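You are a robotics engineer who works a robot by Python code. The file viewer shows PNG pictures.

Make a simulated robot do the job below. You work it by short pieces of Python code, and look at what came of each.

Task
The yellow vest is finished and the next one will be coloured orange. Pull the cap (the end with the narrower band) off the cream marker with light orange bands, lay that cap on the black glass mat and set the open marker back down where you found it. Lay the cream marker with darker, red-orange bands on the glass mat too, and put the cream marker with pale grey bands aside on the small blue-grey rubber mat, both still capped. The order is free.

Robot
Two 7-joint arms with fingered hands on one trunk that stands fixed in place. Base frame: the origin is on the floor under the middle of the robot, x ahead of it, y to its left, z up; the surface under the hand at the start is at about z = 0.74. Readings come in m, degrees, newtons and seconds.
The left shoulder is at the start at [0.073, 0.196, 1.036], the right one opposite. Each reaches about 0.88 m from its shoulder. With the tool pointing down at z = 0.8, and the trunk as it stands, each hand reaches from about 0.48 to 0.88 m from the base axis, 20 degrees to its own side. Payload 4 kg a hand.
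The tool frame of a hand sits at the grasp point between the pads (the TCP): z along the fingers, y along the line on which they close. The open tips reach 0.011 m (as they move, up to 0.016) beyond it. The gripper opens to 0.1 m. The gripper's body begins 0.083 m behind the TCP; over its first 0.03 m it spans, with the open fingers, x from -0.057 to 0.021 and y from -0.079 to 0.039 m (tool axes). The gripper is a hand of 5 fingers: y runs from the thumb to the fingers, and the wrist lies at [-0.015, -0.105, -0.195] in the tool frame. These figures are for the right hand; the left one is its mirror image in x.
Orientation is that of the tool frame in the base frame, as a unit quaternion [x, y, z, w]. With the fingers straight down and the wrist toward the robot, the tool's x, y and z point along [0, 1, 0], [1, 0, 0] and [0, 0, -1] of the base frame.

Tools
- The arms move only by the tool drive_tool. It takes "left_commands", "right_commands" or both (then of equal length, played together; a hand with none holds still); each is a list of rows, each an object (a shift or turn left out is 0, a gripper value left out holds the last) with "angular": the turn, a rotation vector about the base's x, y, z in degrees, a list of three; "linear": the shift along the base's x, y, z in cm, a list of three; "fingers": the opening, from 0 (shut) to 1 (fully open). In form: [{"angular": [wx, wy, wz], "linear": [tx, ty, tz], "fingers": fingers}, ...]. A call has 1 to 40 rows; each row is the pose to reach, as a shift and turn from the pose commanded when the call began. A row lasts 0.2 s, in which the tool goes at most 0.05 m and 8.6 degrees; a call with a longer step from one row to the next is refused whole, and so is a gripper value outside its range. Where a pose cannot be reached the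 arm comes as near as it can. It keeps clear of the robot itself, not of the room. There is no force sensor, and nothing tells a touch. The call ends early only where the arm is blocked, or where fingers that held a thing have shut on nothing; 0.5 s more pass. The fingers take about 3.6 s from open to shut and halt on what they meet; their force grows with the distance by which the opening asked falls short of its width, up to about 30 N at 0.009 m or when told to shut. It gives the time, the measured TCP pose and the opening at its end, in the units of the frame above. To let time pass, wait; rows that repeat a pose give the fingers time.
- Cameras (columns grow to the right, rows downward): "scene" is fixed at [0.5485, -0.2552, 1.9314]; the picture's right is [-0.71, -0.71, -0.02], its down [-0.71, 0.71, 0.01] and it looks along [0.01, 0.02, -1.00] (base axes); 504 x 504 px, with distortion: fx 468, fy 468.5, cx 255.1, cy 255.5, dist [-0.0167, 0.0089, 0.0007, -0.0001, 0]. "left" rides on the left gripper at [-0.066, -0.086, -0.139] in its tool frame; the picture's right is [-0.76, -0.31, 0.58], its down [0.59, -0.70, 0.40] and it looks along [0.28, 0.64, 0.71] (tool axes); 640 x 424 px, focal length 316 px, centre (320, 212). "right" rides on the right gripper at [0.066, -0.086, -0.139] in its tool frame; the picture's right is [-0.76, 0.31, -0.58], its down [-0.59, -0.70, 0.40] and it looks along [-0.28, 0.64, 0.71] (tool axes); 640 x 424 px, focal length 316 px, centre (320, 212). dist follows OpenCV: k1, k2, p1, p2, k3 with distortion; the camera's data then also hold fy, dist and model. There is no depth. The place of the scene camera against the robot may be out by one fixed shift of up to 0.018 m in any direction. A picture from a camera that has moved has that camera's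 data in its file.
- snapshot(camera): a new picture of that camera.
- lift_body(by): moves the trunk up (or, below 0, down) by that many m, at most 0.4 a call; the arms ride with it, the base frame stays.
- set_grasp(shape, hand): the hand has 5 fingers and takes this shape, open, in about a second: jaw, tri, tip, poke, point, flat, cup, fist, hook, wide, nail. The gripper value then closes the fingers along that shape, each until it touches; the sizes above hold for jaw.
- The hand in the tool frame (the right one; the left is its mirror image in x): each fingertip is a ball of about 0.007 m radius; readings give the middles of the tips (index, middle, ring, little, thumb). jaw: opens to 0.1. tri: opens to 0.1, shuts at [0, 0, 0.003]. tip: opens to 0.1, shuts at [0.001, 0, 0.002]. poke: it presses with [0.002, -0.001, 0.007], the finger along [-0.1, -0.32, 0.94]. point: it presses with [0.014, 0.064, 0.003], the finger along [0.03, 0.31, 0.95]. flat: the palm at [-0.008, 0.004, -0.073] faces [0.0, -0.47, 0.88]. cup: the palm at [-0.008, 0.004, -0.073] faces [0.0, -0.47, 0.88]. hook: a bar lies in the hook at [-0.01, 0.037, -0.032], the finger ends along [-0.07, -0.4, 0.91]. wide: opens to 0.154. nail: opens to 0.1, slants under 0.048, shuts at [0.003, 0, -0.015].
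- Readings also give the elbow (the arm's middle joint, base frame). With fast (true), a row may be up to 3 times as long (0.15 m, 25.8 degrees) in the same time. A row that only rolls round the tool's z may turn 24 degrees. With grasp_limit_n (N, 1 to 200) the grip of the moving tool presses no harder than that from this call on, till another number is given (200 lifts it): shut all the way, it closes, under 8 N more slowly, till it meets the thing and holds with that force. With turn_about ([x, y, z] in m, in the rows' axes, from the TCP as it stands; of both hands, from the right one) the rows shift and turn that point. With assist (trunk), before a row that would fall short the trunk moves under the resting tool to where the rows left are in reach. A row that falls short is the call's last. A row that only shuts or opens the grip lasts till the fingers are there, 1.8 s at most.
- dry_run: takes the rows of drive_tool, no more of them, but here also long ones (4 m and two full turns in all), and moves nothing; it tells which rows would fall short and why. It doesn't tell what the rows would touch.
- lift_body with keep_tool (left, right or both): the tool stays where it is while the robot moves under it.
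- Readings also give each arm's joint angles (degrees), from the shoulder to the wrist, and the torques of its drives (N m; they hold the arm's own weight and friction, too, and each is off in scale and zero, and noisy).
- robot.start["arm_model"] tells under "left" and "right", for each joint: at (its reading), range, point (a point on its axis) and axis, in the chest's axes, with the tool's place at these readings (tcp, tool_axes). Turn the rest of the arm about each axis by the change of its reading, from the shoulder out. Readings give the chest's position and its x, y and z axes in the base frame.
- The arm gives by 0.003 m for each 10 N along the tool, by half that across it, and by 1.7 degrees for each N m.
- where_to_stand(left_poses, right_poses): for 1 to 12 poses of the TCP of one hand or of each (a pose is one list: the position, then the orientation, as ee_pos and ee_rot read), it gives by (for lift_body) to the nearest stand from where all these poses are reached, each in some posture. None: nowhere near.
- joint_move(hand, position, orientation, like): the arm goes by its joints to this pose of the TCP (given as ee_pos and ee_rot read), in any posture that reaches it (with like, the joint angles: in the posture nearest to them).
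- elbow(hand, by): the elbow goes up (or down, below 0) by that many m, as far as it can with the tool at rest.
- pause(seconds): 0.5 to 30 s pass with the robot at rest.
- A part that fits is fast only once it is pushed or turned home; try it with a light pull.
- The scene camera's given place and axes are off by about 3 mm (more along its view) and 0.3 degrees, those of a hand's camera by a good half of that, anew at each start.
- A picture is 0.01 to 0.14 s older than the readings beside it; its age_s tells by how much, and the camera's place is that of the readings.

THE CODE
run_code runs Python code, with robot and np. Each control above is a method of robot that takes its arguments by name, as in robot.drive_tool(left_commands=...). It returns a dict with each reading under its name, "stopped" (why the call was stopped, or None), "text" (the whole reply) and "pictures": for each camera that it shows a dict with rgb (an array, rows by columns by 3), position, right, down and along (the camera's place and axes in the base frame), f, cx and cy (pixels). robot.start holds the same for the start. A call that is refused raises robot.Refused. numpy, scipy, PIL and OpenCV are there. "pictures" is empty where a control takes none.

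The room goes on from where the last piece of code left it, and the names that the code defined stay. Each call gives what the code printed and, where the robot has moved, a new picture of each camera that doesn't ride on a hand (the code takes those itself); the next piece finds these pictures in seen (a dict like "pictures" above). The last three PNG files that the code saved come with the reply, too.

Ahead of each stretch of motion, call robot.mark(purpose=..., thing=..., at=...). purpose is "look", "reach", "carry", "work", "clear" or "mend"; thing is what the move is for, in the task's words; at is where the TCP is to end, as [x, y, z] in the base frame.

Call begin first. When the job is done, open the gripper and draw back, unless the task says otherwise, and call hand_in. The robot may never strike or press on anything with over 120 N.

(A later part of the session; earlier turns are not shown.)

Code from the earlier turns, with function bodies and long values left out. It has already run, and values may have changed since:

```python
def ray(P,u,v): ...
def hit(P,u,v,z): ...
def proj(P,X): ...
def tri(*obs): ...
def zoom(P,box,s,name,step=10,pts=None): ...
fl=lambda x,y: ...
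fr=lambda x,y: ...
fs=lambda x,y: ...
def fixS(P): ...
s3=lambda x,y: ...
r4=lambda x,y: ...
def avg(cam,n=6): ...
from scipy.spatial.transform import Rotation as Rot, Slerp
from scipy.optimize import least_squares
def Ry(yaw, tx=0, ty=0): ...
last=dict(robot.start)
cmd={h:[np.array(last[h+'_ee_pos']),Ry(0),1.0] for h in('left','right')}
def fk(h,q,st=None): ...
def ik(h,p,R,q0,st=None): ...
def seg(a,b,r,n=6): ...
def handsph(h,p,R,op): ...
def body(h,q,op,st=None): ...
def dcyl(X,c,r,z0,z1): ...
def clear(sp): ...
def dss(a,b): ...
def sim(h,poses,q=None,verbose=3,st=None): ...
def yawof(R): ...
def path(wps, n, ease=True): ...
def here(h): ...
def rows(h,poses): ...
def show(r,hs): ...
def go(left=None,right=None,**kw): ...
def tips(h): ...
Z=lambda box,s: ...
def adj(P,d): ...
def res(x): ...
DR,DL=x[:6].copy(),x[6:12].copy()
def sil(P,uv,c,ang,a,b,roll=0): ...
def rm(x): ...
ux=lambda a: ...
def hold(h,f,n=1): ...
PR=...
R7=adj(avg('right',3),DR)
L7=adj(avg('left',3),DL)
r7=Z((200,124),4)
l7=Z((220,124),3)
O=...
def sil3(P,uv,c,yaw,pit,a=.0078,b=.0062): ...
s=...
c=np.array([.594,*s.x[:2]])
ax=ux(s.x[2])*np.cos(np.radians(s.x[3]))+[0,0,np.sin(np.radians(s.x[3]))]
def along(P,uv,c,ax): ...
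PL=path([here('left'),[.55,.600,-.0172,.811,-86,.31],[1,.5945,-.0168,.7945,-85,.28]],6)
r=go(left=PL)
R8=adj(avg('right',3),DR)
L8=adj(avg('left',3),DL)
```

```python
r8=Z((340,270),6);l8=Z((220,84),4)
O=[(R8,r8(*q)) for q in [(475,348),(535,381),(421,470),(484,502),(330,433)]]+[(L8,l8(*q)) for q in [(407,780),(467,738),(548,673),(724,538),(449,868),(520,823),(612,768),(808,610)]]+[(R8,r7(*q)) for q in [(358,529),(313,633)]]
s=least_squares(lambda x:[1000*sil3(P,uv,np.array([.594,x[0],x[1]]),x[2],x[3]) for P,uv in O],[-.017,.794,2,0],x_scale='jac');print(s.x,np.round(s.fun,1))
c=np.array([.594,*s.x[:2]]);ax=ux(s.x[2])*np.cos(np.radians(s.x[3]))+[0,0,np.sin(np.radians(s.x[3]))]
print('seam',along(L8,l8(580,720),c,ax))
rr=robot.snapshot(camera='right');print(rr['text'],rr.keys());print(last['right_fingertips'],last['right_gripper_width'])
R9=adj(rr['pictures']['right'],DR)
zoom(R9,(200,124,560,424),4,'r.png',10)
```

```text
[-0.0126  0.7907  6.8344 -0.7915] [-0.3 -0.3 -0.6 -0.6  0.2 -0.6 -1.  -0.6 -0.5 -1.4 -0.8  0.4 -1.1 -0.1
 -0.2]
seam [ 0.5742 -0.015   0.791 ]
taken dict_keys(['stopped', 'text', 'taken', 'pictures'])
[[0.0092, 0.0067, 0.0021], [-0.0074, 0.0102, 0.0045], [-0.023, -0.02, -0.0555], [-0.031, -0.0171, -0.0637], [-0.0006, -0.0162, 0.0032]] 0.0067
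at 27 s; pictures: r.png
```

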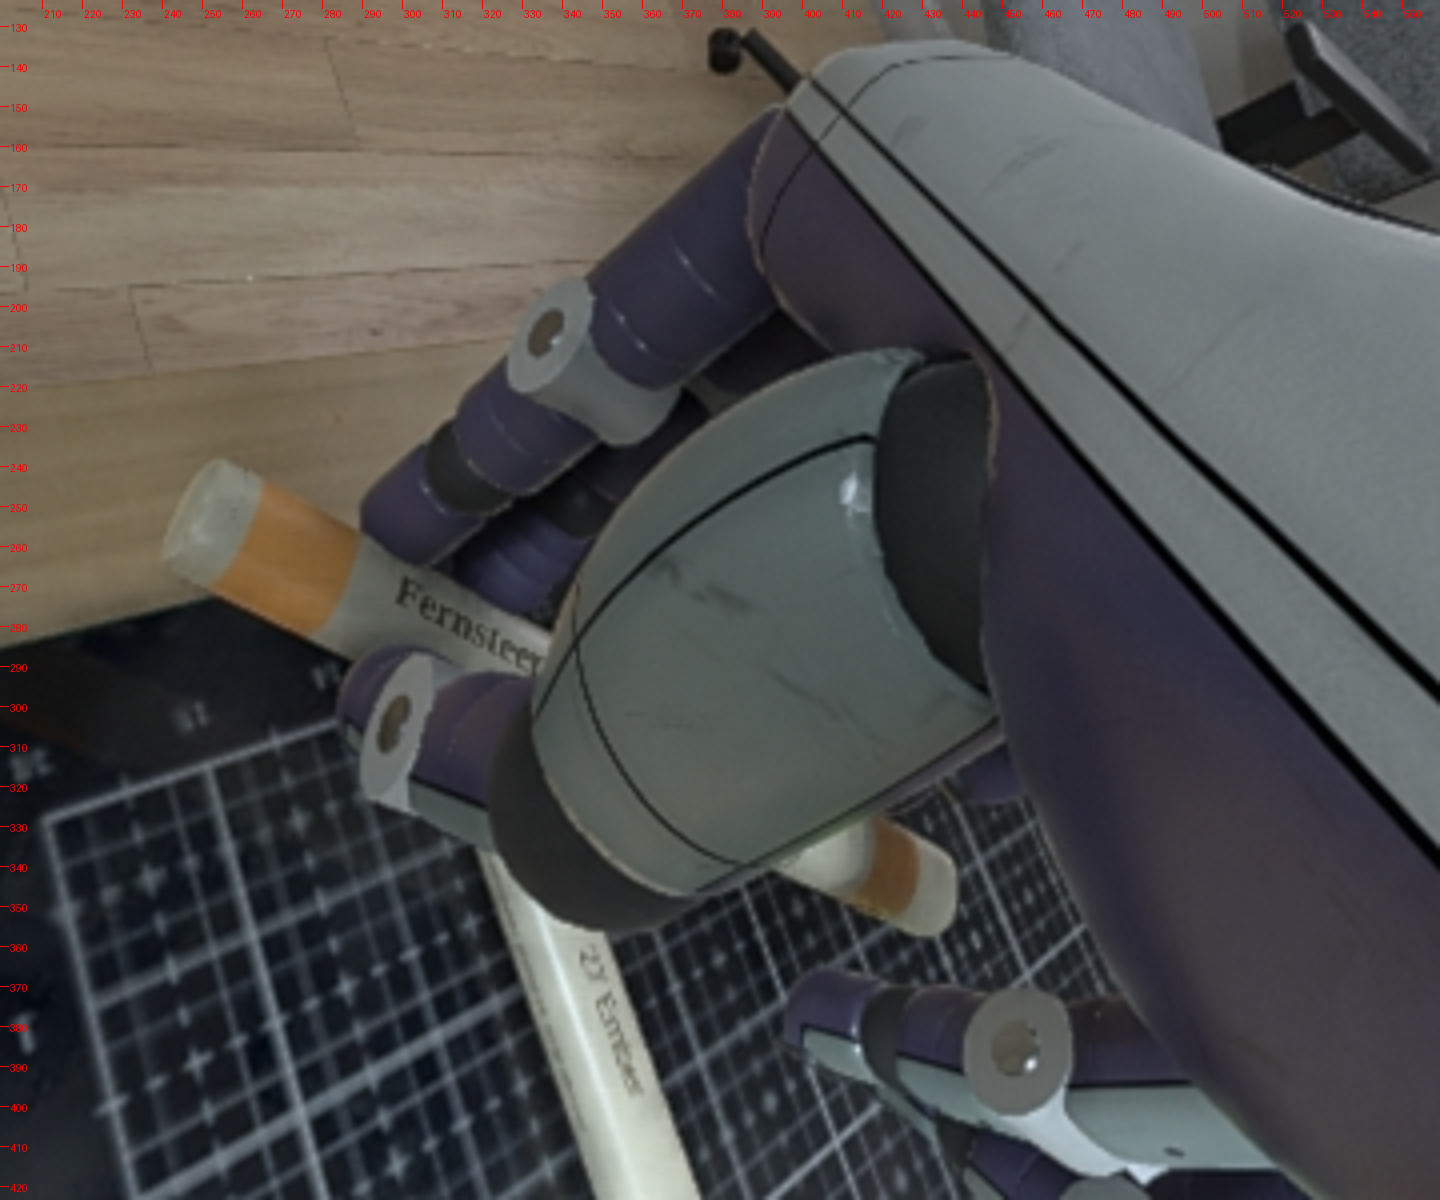

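```python
PL=path([here('left'),[1,.5935,-.0135,.792,-83,.19]],2)
PL+=[(PL[-1][0],PL[-1][1],0)]
r=go(left=PL,grasp_limit_n=15);show(r,['right'])
def look():
    global Rn,Ln
    Rn=adj(avg('right',1),DR);zoom(Rn,(200,124,560,424),3,'r.png',10)
    Ln=adj(avg('left',1),DL);zoom(Ln,(220,84,600,384),3,'l.png',10,list(tips('left')))
look()
```

```text
stopped None clock 28.6 chest [0.053, -0.0009, 1.04]
left pos [0.5935, -0.0138, 0.792] err [ 0.     -0.0003  0.    ] roterr [-0.1  -0.24 -0.12] w 0.0123
  tips [[-0.0081, 0.0124, 0.0034], [0.0089, 0.012, 0.0043], [0.0231, -0.0184, -0.0471], [0.0319, -0.0166, -0.0569], [0.0007, -0.0121, 0.0021]]
  q [79.8, 25.9, -66.6, 83.5, 89.2, -69.5, -33.0] tau [20.82, 0.01, 8.39, 2.96, 0.39, 0.81, 0.08] elbow [0.3753, 0.3209, 0.9342]
stopped None clock 28.6 chest [0.053, -0.0009, 1.04]
right pos [0.5005, -0.0204, 0.7972] err [ 0.0005 -0.0004  0.0022] roterr [0.11 0.23 0.11] w 0.0064
  tips [[0.0092, 0.0067, 0.0021], [-0.0081, 0.0093, 0.003], [-0.023, -0.02, -0.0555], [-0.031, -0.0171, -0.0637], [-0.0008, -0.016, 0.003]]
  q [74.6, 37.1, -64.0, 104.9, 90.7, -71.7, -29.8] tau [17.25, 0.59, 9.32, 1.78, 0.68, 0.5, -0.02] elbow [0.3384, -0.3824, 0.9258]
at 29 s; pictures: scene, r.png, l.png
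```

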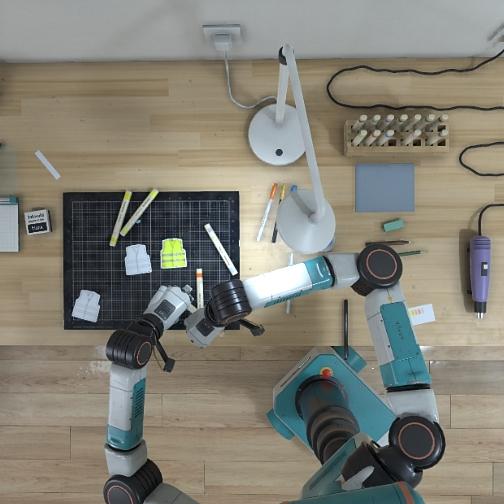

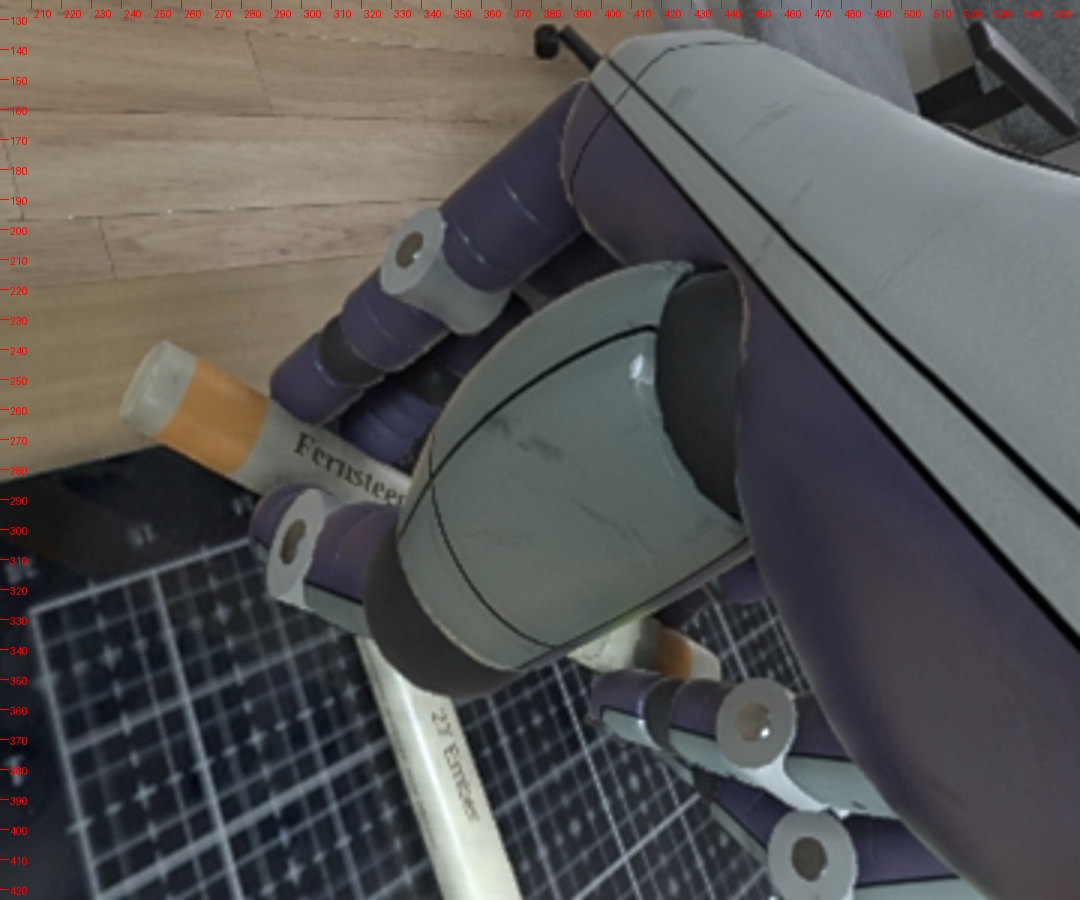

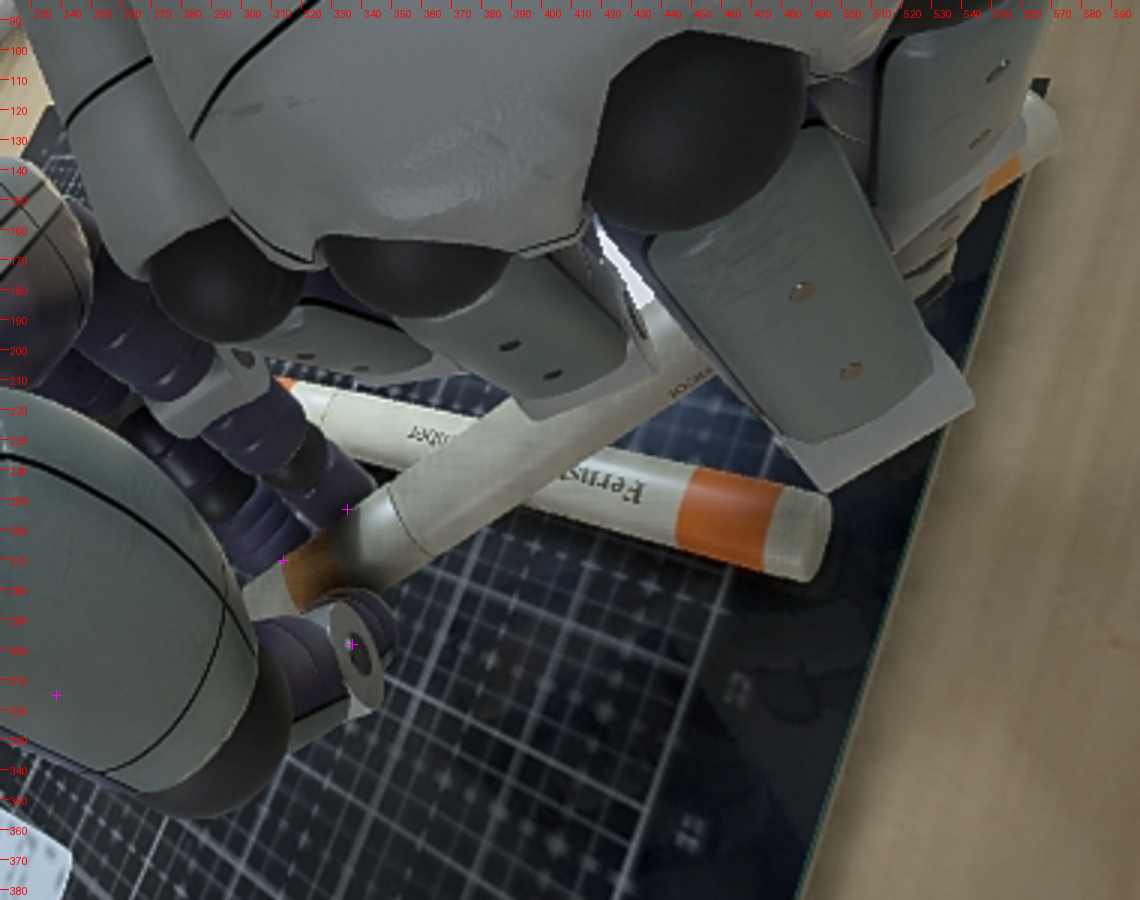

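```python
pull0=cmd['left'][0].copy();axp=ux(7)
robot.mark(purpose='work',thing='cap of the marker with light orange bands',at=[float(v) for v in pull0+.045*axp])
PL=[(pull0+d*axp,cmd['left'][1],0) for d in (.0003,.001,.002,.004,.006,.008,.010)]
r=go(left=PL,right=hold('right',0,len(PL)),grasp_limit_n=18)
look()
```

```text
stopped None clock 30.5 chest [0.053, -0.0002, 1.0409]
left pos [0.6021, -0.0129, 0.7918] err [-0.0013 -0.0006 -0.0002] roterr [-0.1  -0.24 -0.12] w 0.0088
  tips [[-0.0081, 0.0124, 0.0034], [0.0088, 0.0108, 0.0046], [0.0227, -0.019, -0.0546], [0.0322, -0.0176, -0.063], [-0.0006, -0.012, 0.003]]
  q [80.8, 25.1, -67.5, 80.5, 90.5, -69.0, -35.1] tau [21.6, -0.09, 8.01, 3.04, 0.45, 0.76, 0.19] elbow [0.3805, 0.3157, 0.9402]
right pos [0.5, -0.0205, 0.7969] err [ 0.     -0.0005  0.0019] roterr [ 0.23 -0.    0.11] w 0.0033
  tips [[0.0069, 0.003, 0.0014], [-0.0082, 0.0026, 0.0007], [-0.023, -0.02, -0.0555], [-0.031, -0.0171, -0.0637], [0.0005, -0.0046, -0.0004]]
  q [74.5, 37.3, -64.0, 105.2, 90.4, -71.5, -29.8] tau [16.56, 1.57, 8.94, 1.57, 0.41, 0.53, 0.0] elbow [0.341, -0.3812, 0.9229]
at 30 s; pictures: scene, r.png, l.png
```

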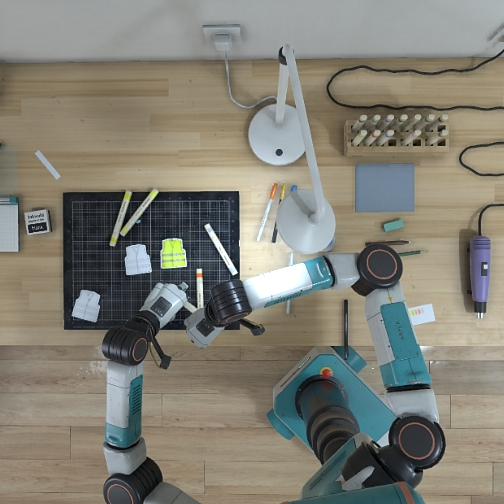

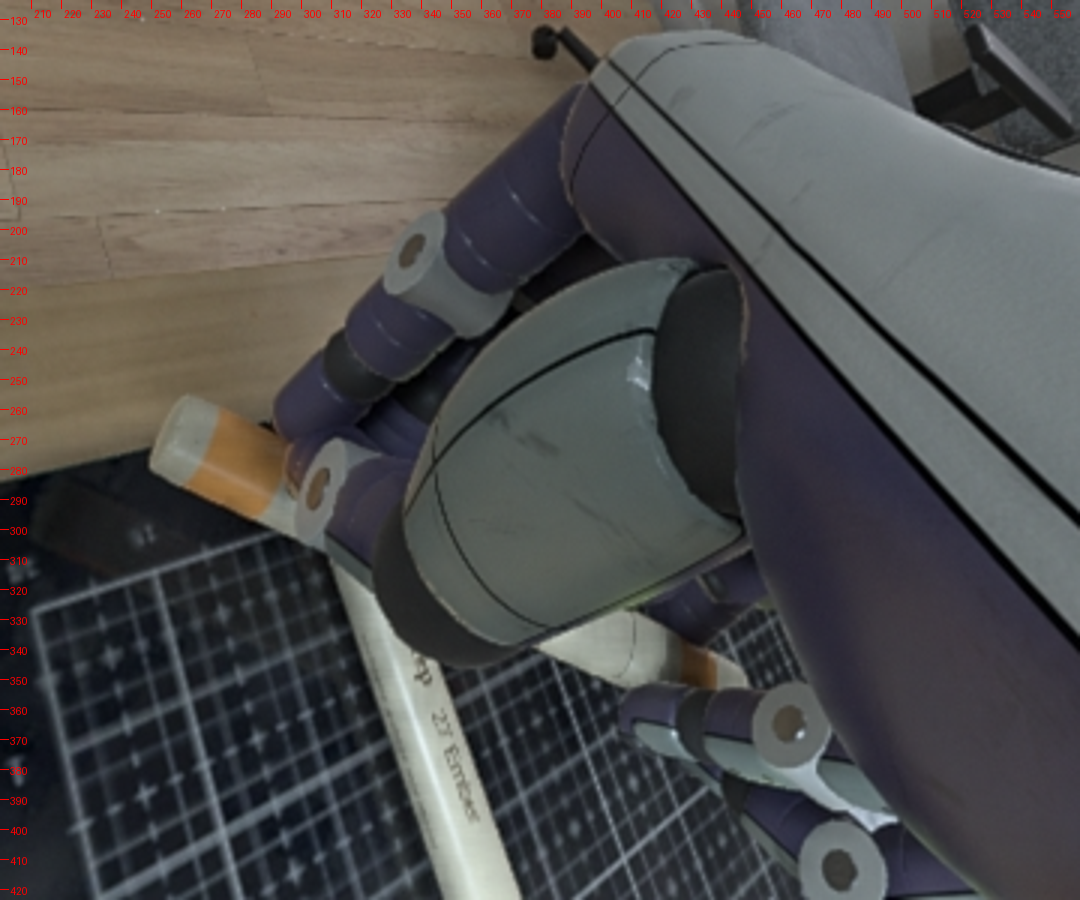

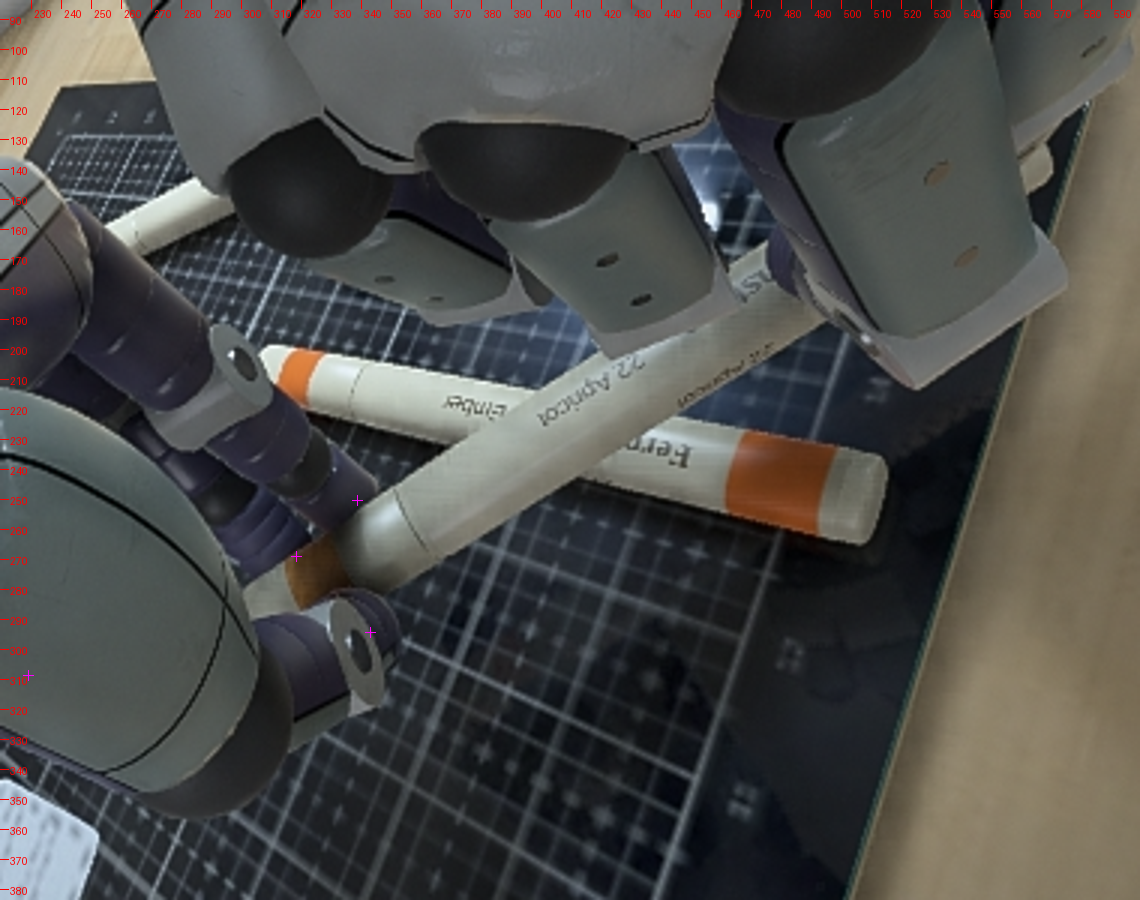

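```python
r3=Z((200,124),3);l3=Z((220,84),3)
O=[(Rn,r3(*q)) for q in [(221,407),(270,432),(185,486),(253,520),(712,650),(560,655),(615,682)]]+[(Ln,l3(*q)) for q in [(286,558),(393,484),(470,434),(598,353),(438,560),(540,500),(640,440),(826,323)]]
def fitm(O,x0):
    s=least_squares(lambda x:[1000*sil3(P,uv,np.array([.55,x[0],x[1]]),x[2],x[3],.0075,.0057) for P,uv in O],x0,x_scale='jac');print(s.x,np.round(s.fun,1))
    return np.array([.55,*s.x[:2]]),ux(s.x[2])*np.cos(np.radians(s.x[3]))+[0,0,np.sin(np.radians(s.x[3]))]
c,ax=fitm(O,[-.018,.787,6,5])
print('seam',along(Ln,l3(416,522),c,ax),'butt',along(Rn,r3(175,436),c,ax))
def tool(h,X):
    return Rot.from_quat(last[h+'_ee_rot']).as_matrix().T@(X-np.array(last[h+'_ee_pos']))
print('in right',tool('right',c+ax*(.5-.55)/ax[0]),'in left',tool('left',c+ax*(.602-.55)/ax[0]))
X,e=tri((Rn,*r3(790,722)),(Ln,*l3(241,362)));print('left PIP side',tool('left',X),e)
X,e=tri((Rn,*r3(692,718)),(Ln,*l3(305,460)));print('left DIP',tool('left',X),e)
X,e=tri((Rn,*r3(653,716)),(Ln,*l3(342,497)));print('left tip',tool('left',X),e)
zoom(Ln,(270,200,400,330),8,'l.png',10,list(tips('left')))
zoom(Rn,(360,290,500,424),8,'r.png',10,list(tips('left')))
```

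```text
[-0.0192  0.7865  6.5031  5.0161] [ 0.7  0.5  0.5  0.9  0.2  0.1  0.4 -0.2  0.7  0.9  0.8  0.6  0.8  0.9
  0.3]
seam [ 0.5849 -0.0152  0.7895] butt [ 0.4769 -0.0275  0.78  ]
in right [ 0.     -0.0044  0.0148] in left [-0.0001  0.0003  0.0007]
left PIP side [-0.0163  0.0184 -0.0371] [np.float64(0.001028336215317894), np.float64(0.0010283362153178303)]
left DIP [-0.0094  0.0143 -0.0112] [np.float64(0.0015939771954680815), np.float64(0.0015939771954679327)]
left tip [-0.0075  0.0122  0.0011] [np.float64(0.0009272342696562108), np.float64(0.0009272342696561209)]
at 30 s; pictures: l.png, r.png
```

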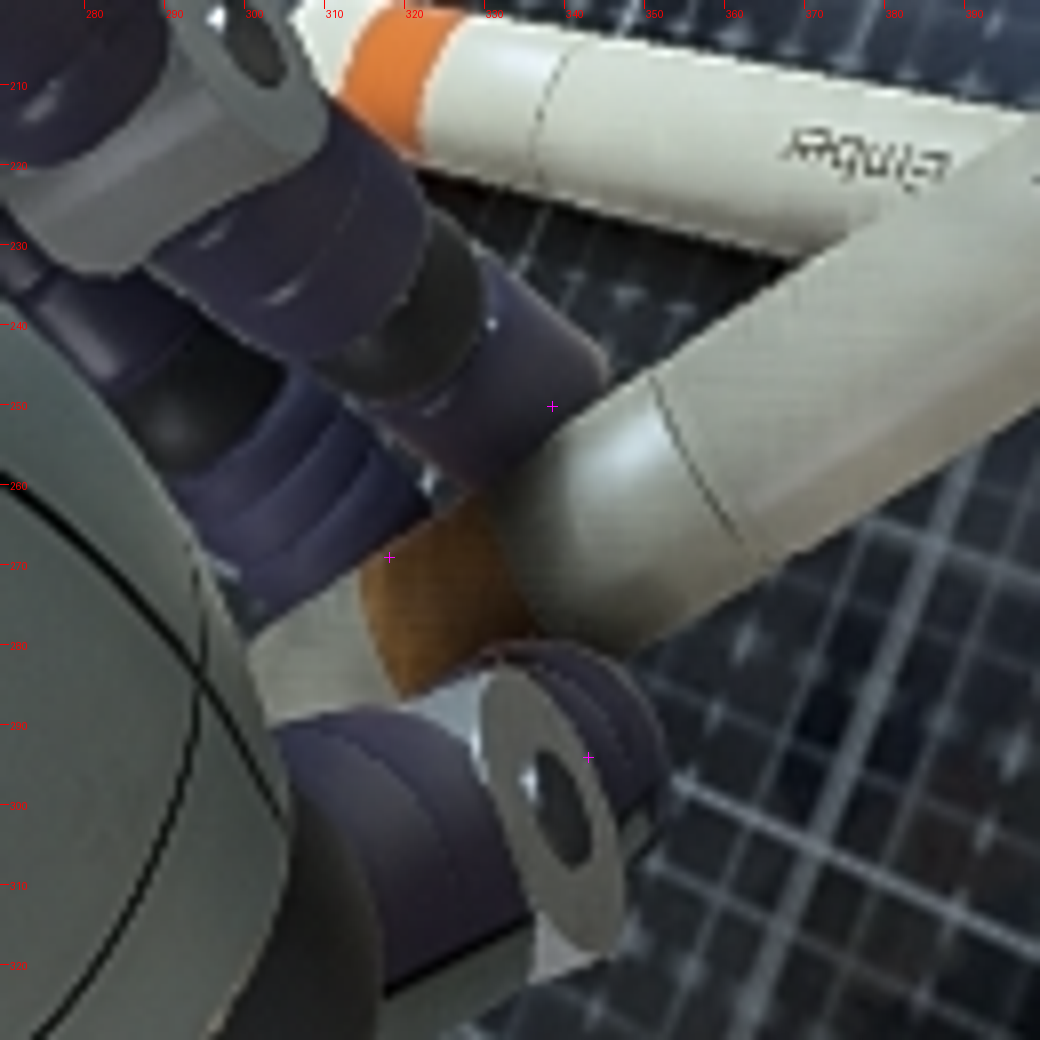

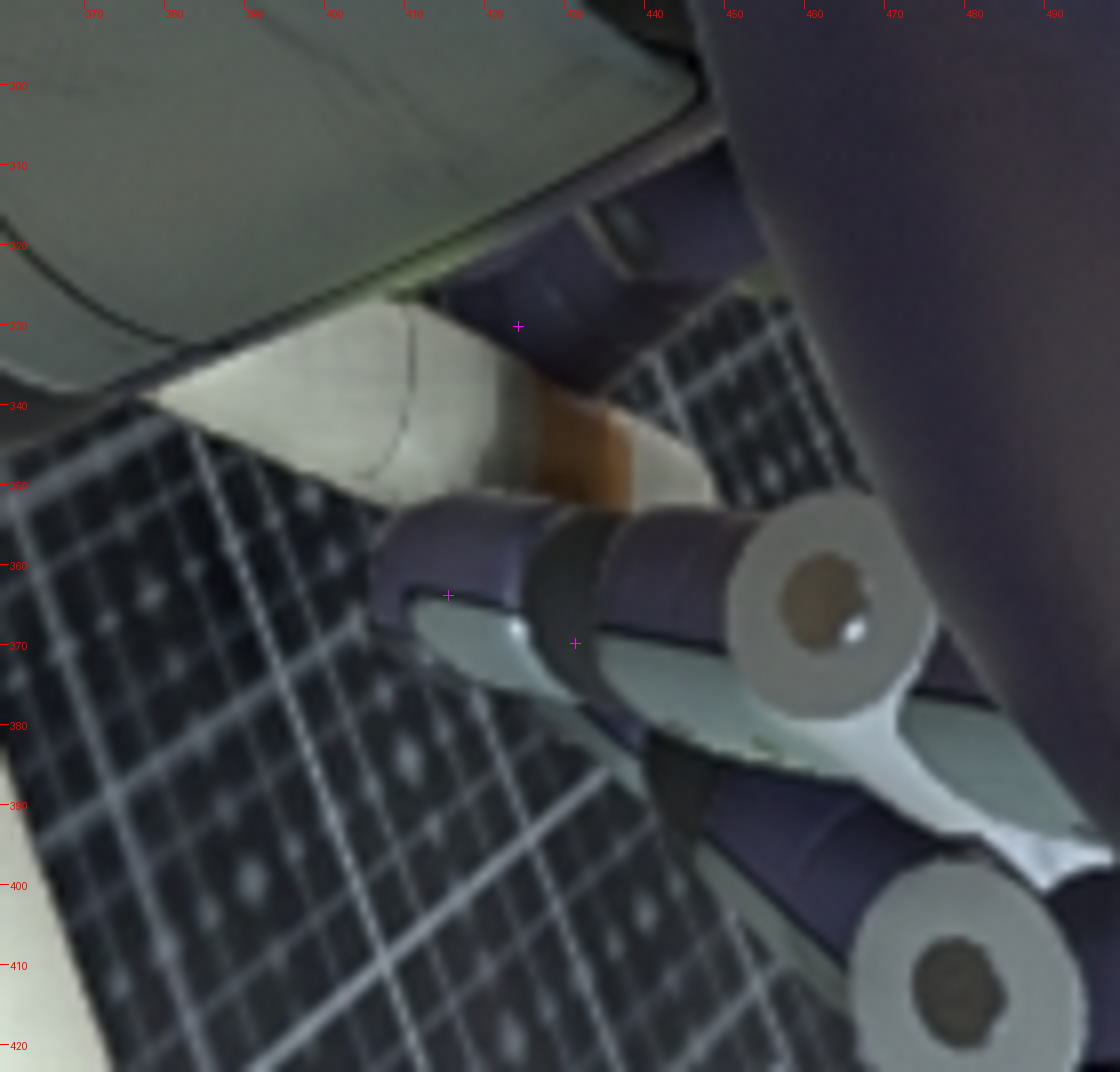

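```python
p0=cmd['right'][0].copy()
tgt=p0+np.array([.004,-.004,-.0145])
robot.mark(purpose='mend',thing='cream marker with light orange bands',at=[float(v) for v in tgt])
PR=[]
for s_,dz,f in [(.1,.001,.07),(.3,.002,.14),(.5,.002,.2),(.7,.001,.26),(.9,-.001,.29),(1,-.005,.29),(1,-.010,.29),(1,-.0145,.29)]:
    PR.append((p0+np.array([.004*s_,-.004*s_,dz]),Ry(90+6.5*s_,0,-5*s_),f))
r=go(right=PR);show(r,['left'])
look()
```

```text
stopped None clock 32.6 chest [0.053, -0.0002, 1.0409]
right pos [0.5052, -0.0254, 0.7795] err [ 0.0012 -0.0014 -0.001 ] roterr [ 0.07  0.07 -0.3 ] w 0.0288
  tips [[0.0086, 0.0211, 0.0039], [-0.0083, 0.0211, 0.0039], [-0.0242, -0.0163, -0.0397], [-0.0327, -0.0158, -0.0489], [-0.0002, -0.0215, 0.0025]]
  q [72.7, 37.8, -64.3, 105.0, 89.3, -70.2, -38.9] tau [16.65, 0.86, 9.04, 1.97, 0.4, 0.56, 0.02] elbow [0.331, -0.3851, 0.9143]
stopped None clock 32.6 chest [0.053, -0.0002, 1.0409]
left pos [0.6031, -0.011, 0.7924] err [-0.0003  0.0013  0.0004] roterr [-0.1  -0.24 -0.12] w 0.0087
  tips [[-0.0081, 0.0124, 0.0034], [0.0088, 0.0108, 0.0046], [0.0227, -0.019, -0.0546], [0.0322, -0.0176, -0.063], [-0.0006, -0.012, 0.003]]
  q [80.9, 25.0, -67.5, 80.4, 90.5, -69.1, -35.1] tau [20.76, 0.05, 8.27, 2.73, 0.5, 0.67, 0.1] elbow [0.3805, 0.3157, 0.9402]
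at 33 s; pictures: scene, r.png, l.png
```

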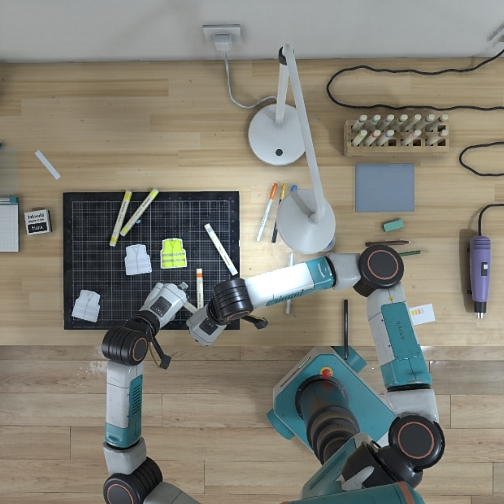

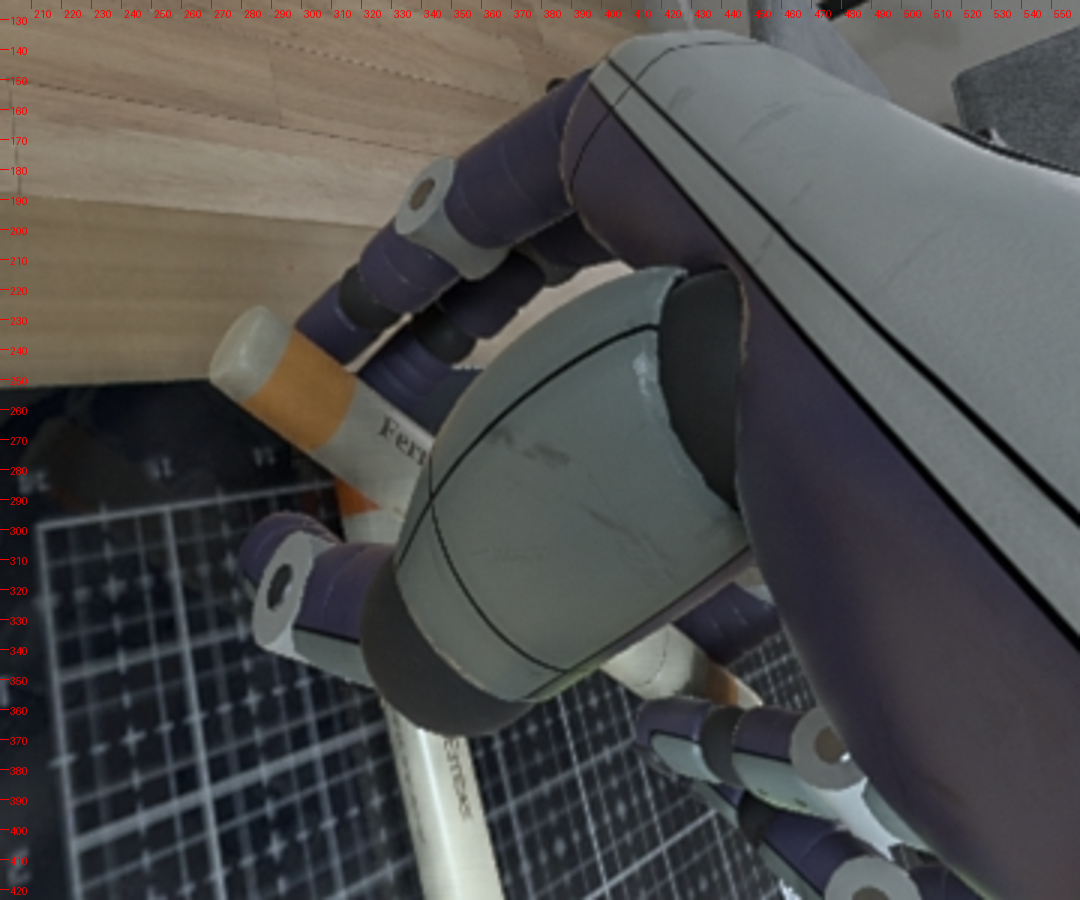

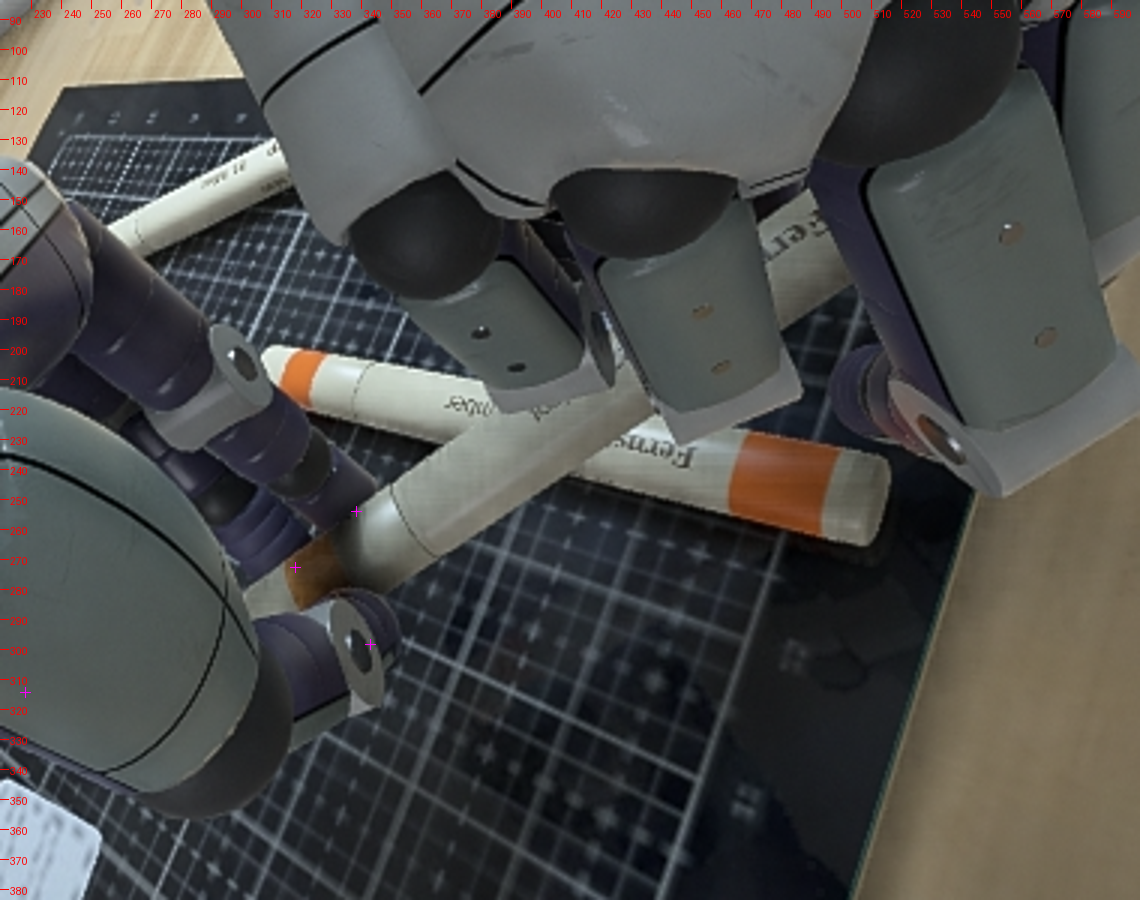

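```python
O=[(Rn,r3(*q)) for q in [(295,329),(356,376),(432,434),(242,403),(311,453),(380,507),(735,676),(605,664),(640,693)]]+[(Ln,l3(*q)) for q in [(284,561),(391,482),(470,428),(620,318),(810,190),(440,556),(540,492),(640,423),(850,289)] if q!=(620,318)]
c,ax=fitm(O,[-.018,.787,6,2])
print('seam',along(Ln,l3(416,520),c,ax),'butt',along(Rn,r3(238,346),c,ax))
print('in right',tool('right',c+ax*(.505-.55)/ax[0]),tool('right',c+ax*(.585-.55)/ax[0]),'in left',tool('left',c+ax*(.603-.55)/ax[0]))
```

```text
[-0.0198  0.7896  6.7928  1.3344] [ 0.5  0.6  0.8  0.6  0.5  1.   0.1 -0.1  0.4  0.1  0.8  0.6  0.9  0.6
  0.8  0.4  0.9]
seam [ 0.585  -0.0156  0.7904] butt [ 0.4763 -0.0285  0.7879]
in right [-0.0006  0.0003 -0.0091] [-0.081   0.0011 -0.004 ] in left [-0.0004  0.0024  0.0015]
at 33 s; pictures: none, as the robot has not moved
```

```python
p0=cmd['right'][0].copy();d=np.array([.003,.0005,.0075])
PR=[(p0+d*.5,Ry(96.6,0,-3.2),.24),(p0+d,Ry(96.8,0,-1.4),.19),(p0+d,Ry(96.8,0,-1.4),0)]
r=go(right=PR,grasp_limit_n=18);show(r,['left'])
look()
```

```text
stopped None clock 34.4 chest [0.053, -0.0002, 1.0409]
right pos [0.5081, -0.0236, 0.7842] err [ 0.0011 -0.0001 -0.0038] roterr [-0.19 -0.1   0.08] w 0.0126
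  tips [[0.0092, 0.0128, 0.0034], [-0.0096, 0.0124, 0.0032], [-0.0232, -0.0189, -0.0483], [-0.0305, -0.0184, -0.0582], [0.0003, -0.0107, 0.0015]]
  q [74.1, 35.9, -64.0, 101.2, 92.7, -73.3, -39.8] tau [18.12, 0.9, 9.19, 1.43, 0.44, 0.55, -0.03] elbow [0.3429, -0.3734, 0.9218]
stopped None clock 34.4 chest [0.053, -0.0002, 1.0409]
left pos [0.6033, -0.0109, 0.7925] err [-0.0001  0.0014  0.0005] roterr [-0.1  -0.24 -0.  ] w 0.0082
  tips [[-0.0083, 0.011, 0.0022], [0.0099, 0.0108, 0.0026], [0.0227, -0.019, -0.0546], [0.0322, -0.0176, -0.063], [0.0012, -0.0135, 0.0027]]
  q [80.9, 25.0, -67.5, 80.4, 90.5, -69.1, -35.0] tau [20.96, -0.26, 8.01, 2.86, 0.5, 0.46, 0.12] elbow [0.3805, 0.3157, 0.9402]
at 34 s; pictures: scene, r.png, l.png
```

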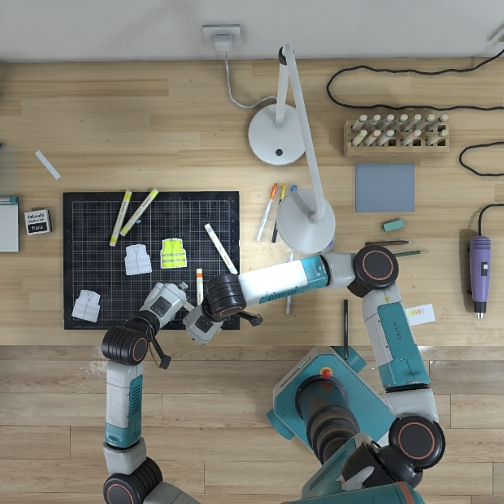

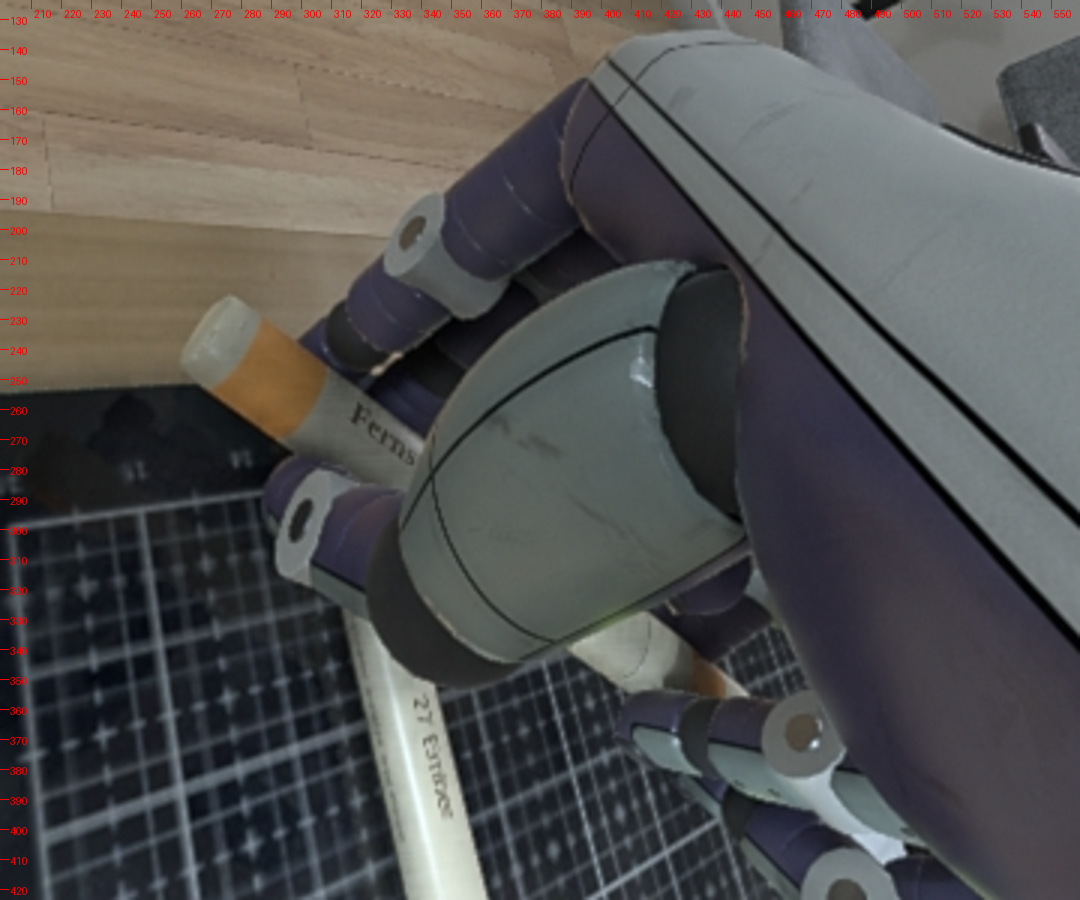

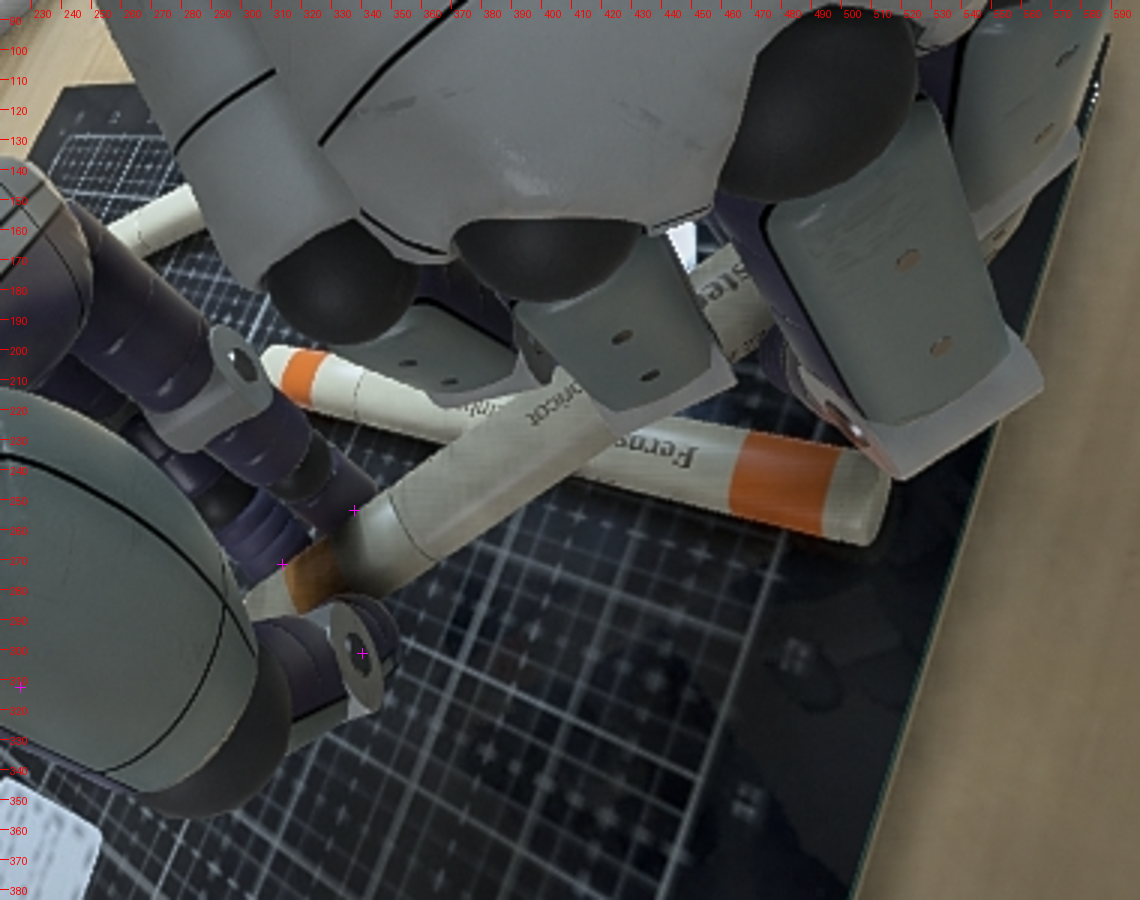

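```python
O=[(Rn,r3(*q)) for q in [(263,316),(331,368),(420,436),(211,392),(281,442),(722,670),(575,657),(620,686)]]+[(Ln,l3(*q)) for q in [(282,565),(388,487),(470,429),(555,368),(438,561),(540,487),(610,437),(740,362)][:7]]
c,ax=fitm(O,[-.018,.787,6,2])
print('in right',tool('right',c+ax*(.508-.55)/ax[0]),tool('right',c+ax*(.585-.55)/ax[0]),'in left',tool('left',c+ax*(.603-.55)/ax[0]))
pull0=cmd['left'][0].copy();axp=ux(6.5)+[0,0,.015]
robot.mark(purpose='work',thing='cap of the marker with light orange bands',at=[float(v) for v in pull0+.04*axp])
PL=[(pull0+d*axp,cmd['left'][1],0) for d in (.001,.003,.005,.0075,.010)]
r=go(left=PL);show(r,['right'])
look()
```

```text
[-0.0194  0.7898  6.8266 -0.8656] [0.6 0.7 0.8 0.8 0.7 0.7 1.  0.5 0.4 0.5 0.2 0.1 1.  0.4 0.2]
in right [ 0.     -0.0008 -0.0063] [-0.0775 -0.0009 -0.0031] in left [-0.0006  0.0021  0.0035]
stopped None clock 35.8 chest [0.0531, -0.0002, 1.0409]
left pos [0.6101, -0.0127, 0.7927] err [-0.0033 -0.0016  0.0005] roterr [-0.13  0.22 -0.23] w 0.0078
  tips [[-0.0083, 0.011, 0.0022], [0.0099, 0.0108, 0.0026], [0.0227, -0.019, -0.0546], [0.0322, -0.0176, -0.063], [-0.0016, -0.0132, 0.0036]]
  q [81.2, 24.1, -67.2, 78.0, 91.2, -69.7, -36.6] tau [23.45, 1.39, 9.44, 0.68, -0.87, 1.74, -0.13] elbow [0.3833, 0.3098, 0.9433]
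stopped None clock 35.8 chest [0.0531, -0.0002, 1.0409]
right pos [0.5117, -0.0244, 0.7869] err [ 0.0047 -0.0009 -0.0011] roterr [-0.17 -0.45 -0.38] w 0.0114
  tips [[0.0092, 0.0128, 0.0034], [-0.0096, 0.0124, 0.0032], [-0.0222, -0.0185, -0.0548], [-0.0305, -0.0174, -0.0625], [-0.0006, -0.0108, 0.0011]]
  q [74.2, 35.8, -63.9, 100.8, 92.6, -73.2, -39.9] tau [15.88, -0.35, 7.22, 3.42, 2.09, -0.4, 0.26] elbow [0.3429, -0.3734, 0.9218]
at 36 s; pictures: scene, r.png, l.png
```

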